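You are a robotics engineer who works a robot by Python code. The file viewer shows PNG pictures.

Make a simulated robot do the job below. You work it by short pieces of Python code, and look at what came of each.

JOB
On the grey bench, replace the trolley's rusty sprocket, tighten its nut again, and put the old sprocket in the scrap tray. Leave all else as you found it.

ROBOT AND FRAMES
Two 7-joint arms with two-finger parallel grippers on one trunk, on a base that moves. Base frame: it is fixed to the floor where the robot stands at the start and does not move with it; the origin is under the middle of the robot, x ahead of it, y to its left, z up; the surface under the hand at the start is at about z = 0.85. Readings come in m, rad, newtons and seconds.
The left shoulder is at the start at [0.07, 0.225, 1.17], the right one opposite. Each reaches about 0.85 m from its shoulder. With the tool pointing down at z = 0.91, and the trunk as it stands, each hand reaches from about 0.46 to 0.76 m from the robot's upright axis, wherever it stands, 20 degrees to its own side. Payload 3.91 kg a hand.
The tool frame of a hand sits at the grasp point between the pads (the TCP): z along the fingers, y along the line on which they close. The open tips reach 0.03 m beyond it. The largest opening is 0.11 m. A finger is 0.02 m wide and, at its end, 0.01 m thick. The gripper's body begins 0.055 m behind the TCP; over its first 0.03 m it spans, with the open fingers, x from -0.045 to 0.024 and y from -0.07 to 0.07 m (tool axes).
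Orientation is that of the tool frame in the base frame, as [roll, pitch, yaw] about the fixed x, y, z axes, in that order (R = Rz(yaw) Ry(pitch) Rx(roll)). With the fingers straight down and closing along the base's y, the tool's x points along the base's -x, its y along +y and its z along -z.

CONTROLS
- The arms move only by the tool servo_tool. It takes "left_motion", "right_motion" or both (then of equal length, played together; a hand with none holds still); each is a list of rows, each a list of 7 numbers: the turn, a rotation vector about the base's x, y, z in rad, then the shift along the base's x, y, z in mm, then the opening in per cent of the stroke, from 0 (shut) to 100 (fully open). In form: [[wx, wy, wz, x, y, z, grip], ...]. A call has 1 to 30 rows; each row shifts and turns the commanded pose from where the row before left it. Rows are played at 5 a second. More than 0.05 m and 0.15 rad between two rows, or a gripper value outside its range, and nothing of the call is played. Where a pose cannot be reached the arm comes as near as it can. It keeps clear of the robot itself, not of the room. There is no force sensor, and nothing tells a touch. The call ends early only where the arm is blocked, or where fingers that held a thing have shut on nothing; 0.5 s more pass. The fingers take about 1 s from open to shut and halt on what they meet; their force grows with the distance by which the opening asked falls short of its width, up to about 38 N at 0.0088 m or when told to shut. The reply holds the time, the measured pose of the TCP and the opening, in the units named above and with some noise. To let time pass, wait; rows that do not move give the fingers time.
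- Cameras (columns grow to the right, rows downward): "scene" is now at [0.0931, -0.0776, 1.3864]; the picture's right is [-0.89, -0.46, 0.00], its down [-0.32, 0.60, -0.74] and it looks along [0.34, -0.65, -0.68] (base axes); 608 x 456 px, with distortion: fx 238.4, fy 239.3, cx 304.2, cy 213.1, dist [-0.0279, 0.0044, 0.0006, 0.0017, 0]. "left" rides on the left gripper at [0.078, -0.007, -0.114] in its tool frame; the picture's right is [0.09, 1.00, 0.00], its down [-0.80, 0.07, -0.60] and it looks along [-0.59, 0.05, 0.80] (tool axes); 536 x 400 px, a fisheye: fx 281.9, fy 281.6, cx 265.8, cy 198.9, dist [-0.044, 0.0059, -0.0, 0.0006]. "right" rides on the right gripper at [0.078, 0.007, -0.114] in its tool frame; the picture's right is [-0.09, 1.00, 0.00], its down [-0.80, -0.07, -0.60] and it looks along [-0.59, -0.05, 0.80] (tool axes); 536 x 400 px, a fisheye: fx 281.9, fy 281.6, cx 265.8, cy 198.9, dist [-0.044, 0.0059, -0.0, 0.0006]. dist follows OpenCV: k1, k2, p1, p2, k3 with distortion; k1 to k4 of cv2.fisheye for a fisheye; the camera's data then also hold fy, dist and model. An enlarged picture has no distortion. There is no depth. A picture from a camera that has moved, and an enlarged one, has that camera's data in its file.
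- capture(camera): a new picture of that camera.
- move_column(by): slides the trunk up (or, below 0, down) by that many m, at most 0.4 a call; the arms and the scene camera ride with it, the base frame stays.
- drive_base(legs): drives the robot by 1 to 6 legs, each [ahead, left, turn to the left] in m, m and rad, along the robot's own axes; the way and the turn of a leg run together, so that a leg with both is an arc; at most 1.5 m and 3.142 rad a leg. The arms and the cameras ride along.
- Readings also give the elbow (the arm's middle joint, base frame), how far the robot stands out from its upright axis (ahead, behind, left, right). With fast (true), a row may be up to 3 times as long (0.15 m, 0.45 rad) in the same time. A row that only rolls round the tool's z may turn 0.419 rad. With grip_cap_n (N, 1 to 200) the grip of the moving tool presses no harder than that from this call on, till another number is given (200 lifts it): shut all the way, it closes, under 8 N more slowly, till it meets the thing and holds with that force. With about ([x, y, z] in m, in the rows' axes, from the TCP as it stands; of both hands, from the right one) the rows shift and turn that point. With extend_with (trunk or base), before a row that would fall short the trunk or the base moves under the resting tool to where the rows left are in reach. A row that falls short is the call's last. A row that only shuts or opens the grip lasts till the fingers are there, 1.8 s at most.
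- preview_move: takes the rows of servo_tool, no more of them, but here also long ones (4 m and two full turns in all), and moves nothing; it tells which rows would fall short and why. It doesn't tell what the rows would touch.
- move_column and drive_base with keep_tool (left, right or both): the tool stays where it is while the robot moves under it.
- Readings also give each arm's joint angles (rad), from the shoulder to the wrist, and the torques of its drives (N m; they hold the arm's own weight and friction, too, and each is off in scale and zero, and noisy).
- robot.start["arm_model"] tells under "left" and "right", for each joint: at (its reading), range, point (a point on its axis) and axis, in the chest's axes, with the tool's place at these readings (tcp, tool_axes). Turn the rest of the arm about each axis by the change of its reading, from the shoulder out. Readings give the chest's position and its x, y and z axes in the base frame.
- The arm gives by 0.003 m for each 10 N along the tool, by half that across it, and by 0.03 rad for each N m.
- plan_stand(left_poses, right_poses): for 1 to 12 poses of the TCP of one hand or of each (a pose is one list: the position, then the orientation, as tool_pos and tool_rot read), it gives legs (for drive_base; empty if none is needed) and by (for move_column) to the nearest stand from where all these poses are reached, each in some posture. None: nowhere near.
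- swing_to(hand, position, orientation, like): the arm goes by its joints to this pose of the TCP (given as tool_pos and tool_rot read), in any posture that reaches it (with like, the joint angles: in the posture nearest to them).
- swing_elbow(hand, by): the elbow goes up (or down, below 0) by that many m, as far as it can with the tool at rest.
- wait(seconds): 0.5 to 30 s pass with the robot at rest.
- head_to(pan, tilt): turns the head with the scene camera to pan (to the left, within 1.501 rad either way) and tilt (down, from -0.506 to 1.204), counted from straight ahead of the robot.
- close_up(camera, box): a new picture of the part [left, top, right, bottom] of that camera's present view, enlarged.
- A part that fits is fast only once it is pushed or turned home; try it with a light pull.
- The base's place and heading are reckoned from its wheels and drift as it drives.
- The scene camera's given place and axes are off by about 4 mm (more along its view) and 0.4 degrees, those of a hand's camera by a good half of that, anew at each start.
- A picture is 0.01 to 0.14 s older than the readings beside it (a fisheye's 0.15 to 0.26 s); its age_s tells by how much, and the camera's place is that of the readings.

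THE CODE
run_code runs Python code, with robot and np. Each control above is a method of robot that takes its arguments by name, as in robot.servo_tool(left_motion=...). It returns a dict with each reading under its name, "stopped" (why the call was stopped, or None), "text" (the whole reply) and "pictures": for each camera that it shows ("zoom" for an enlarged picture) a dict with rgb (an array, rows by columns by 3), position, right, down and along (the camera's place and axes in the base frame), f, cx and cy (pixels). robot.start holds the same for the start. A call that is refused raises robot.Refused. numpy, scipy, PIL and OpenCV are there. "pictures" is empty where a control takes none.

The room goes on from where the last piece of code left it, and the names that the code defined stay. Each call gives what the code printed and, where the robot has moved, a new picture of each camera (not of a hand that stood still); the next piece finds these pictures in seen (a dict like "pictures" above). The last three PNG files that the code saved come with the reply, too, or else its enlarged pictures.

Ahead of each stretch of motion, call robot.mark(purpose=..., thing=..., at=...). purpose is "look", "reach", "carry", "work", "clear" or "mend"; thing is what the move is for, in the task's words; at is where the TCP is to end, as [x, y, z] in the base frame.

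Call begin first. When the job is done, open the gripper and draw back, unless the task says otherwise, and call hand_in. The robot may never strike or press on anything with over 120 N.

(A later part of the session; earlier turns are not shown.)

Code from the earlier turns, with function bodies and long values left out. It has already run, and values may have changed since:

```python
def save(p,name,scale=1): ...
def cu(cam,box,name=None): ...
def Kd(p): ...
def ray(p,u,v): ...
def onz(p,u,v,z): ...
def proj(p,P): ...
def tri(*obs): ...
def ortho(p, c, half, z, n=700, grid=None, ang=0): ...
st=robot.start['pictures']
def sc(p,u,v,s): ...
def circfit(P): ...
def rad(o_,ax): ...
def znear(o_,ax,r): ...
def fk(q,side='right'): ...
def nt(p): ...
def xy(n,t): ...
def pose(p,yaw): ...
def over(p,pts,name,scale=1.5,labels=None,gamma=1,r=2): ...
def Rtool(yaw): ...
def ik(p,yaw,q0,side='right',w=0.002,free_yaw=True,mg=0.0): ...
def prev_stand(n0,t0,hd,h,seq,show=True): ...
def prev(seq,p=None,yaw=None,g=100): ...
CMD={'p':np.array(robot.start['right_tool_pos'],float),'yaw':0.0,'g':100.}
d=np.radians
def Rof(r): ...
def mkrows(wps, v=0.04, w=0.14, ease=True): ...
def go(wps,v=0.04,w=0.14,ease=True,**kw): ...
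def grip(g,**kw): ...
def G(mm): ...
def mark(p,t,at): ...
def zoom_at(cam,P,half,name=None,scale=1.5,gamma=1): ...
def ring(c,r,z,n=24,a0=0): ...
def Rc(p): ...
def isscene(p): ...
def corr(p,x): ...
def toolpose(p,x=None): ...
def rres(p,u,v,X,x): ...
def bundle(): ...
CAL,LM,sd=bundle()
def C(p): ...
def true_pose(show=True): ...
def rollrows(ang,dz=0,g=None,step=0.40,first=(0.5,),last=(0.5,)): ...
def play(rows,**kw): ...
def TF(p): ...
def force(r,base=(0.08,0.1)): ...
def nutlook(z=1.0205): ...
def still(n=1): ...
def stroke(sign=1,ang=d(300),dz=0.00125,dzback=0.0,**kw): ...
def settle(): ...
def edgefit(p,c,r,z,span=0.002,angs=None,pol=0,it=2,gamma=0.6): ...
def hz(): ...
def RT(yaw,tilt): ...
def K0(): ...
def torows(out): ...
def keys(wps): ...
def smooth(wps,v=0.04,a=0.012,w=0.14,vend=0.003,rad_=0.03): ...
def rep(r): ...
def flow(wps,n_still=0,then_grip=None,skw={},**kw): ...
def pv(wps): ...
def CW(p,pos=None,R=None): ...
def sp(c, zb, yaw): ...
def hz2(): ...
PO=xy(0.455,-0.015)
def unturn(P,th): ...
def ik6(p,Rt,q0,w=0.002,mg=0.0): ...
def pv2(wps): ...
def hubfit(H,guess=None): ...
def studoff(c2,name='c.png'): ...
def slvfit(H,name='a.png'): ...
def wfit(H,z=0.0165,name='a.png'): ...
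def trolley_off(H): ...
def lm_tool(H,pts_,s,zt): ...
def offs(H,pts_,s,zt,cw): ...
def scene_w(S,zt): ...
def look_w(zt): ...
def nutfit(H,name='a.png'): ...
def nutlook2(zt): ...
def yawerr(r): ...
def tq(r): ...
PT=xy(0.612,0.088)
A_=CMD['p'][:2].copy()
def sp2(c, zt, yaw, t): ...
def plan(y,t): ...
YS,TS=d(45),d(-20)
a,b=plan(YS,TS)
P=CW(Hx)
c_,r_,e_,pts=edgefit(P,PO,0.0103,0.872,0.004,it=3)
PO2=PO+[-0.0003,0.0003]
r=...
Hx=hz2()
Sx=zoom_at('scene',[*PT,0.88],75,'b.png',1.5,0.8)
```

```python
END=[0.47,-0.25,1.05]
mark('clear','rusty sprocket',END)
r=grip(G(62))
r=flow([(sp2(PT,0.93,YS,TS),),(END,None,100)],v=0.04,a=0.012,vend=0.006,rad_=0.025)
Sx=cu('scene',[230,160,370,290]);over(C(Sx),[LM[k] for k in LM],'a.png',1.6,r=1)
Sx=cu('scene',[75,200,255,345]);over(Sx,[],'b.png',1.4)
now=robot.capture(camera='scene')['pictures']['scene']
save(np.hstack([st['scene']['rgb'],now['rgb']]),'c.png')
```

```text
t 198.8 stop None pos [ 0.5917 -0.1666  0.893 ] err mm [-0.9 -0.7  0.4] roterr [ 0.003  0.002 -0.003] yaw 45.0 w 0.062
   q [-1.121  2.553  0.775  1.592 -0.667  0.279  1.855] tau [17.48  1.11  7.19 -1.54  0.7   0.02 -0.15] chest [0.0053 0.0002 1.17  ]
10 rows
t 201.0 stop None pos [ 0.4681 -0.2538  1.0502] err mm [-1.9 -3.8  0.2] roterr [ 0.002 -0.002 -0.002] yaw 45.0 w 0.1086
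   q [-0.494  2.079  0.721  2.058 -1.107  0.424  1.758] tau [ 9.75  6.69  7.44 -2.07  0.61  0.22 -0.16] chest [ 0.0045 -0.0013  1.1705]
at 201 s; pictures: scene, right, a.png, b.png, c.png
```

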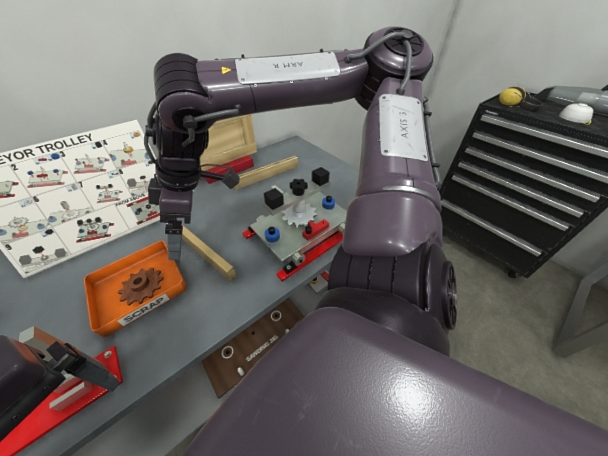

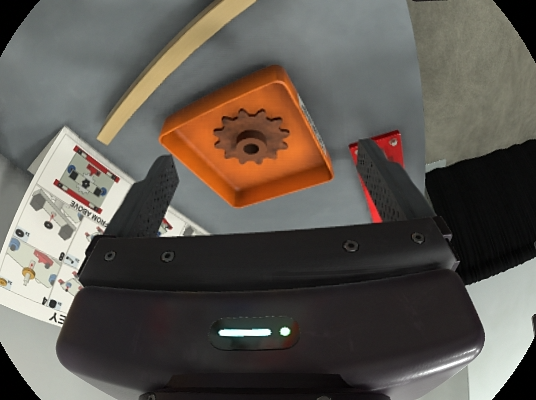

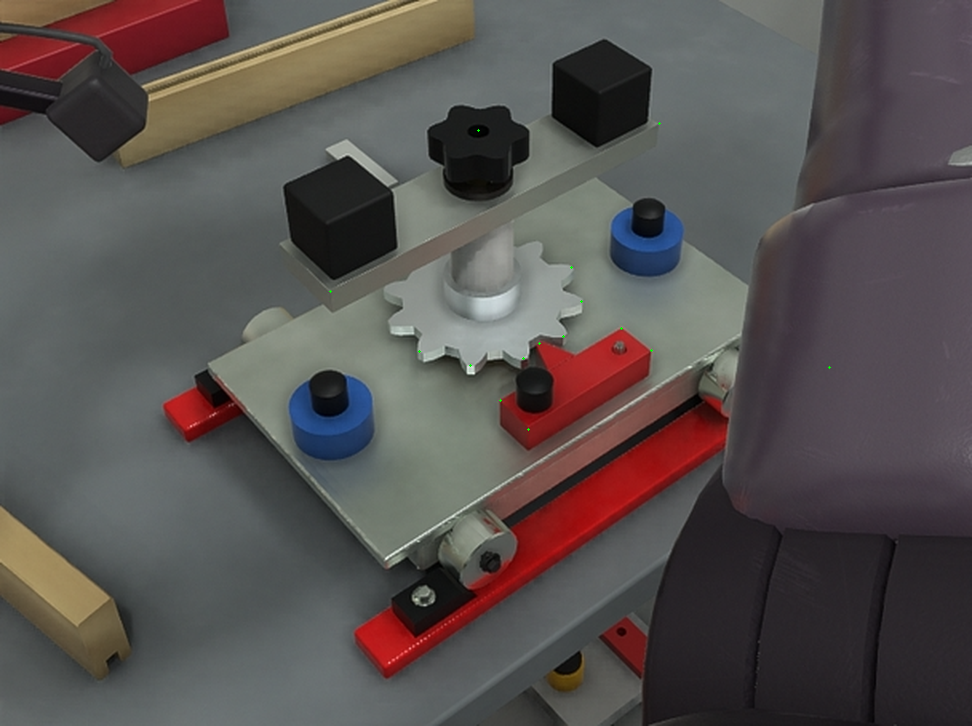

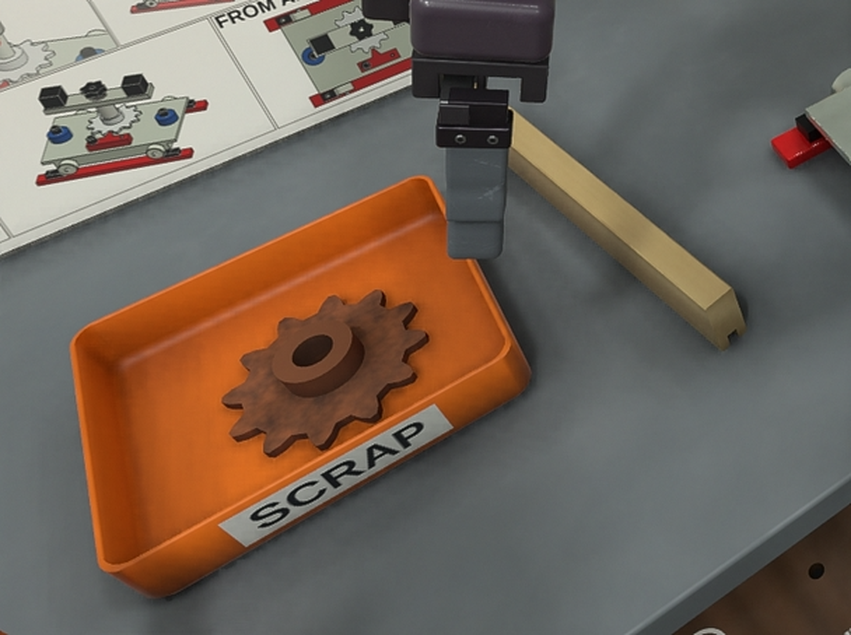

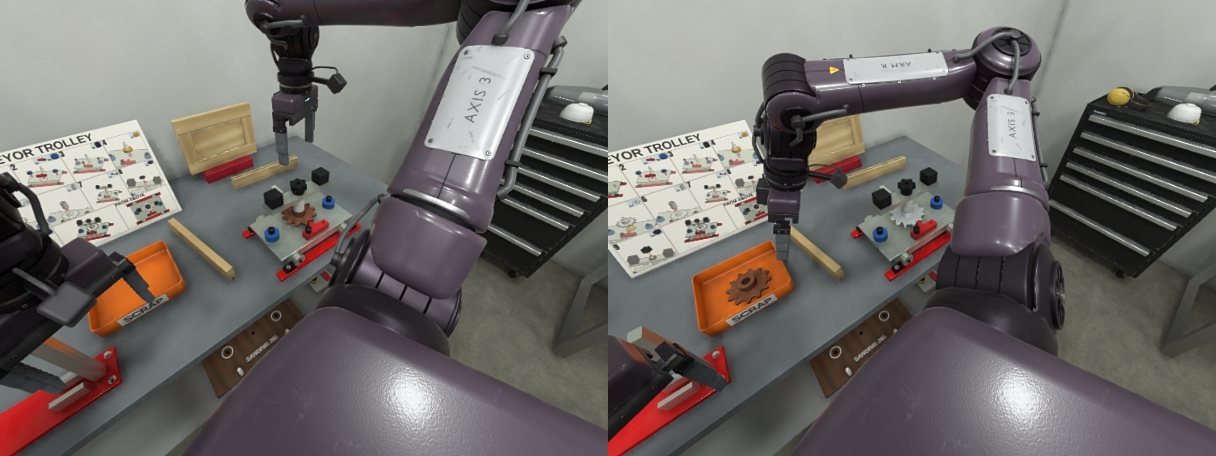

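```python
p=cu('scene',[0,195,115,281],'a.png');over(p,[],'a.png',1.5)
```

```text
at 201 s; pictures: a.png
```

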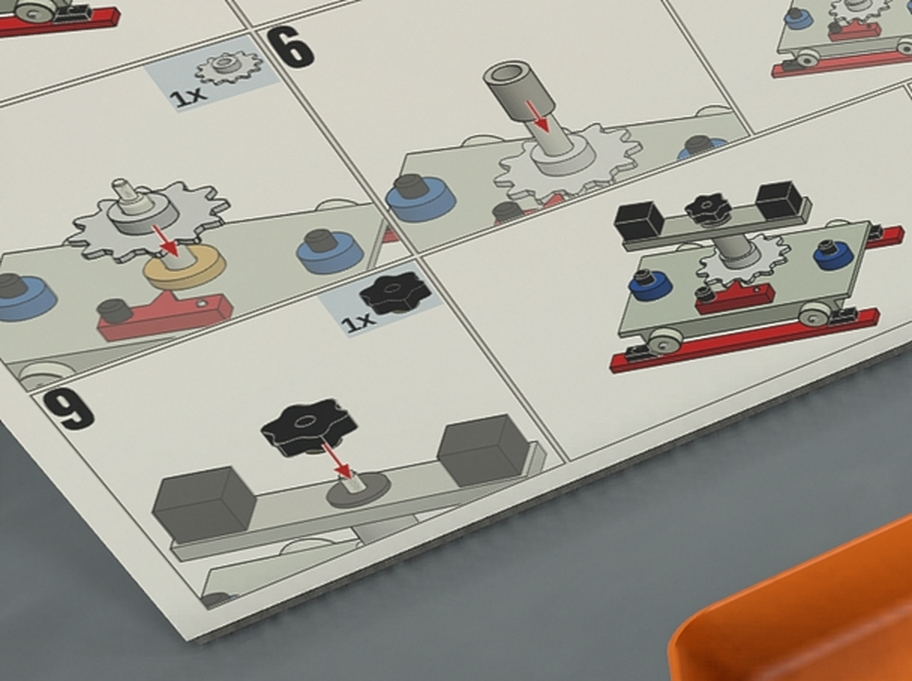

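Request:
hand_in()

```text
Handed in.
```

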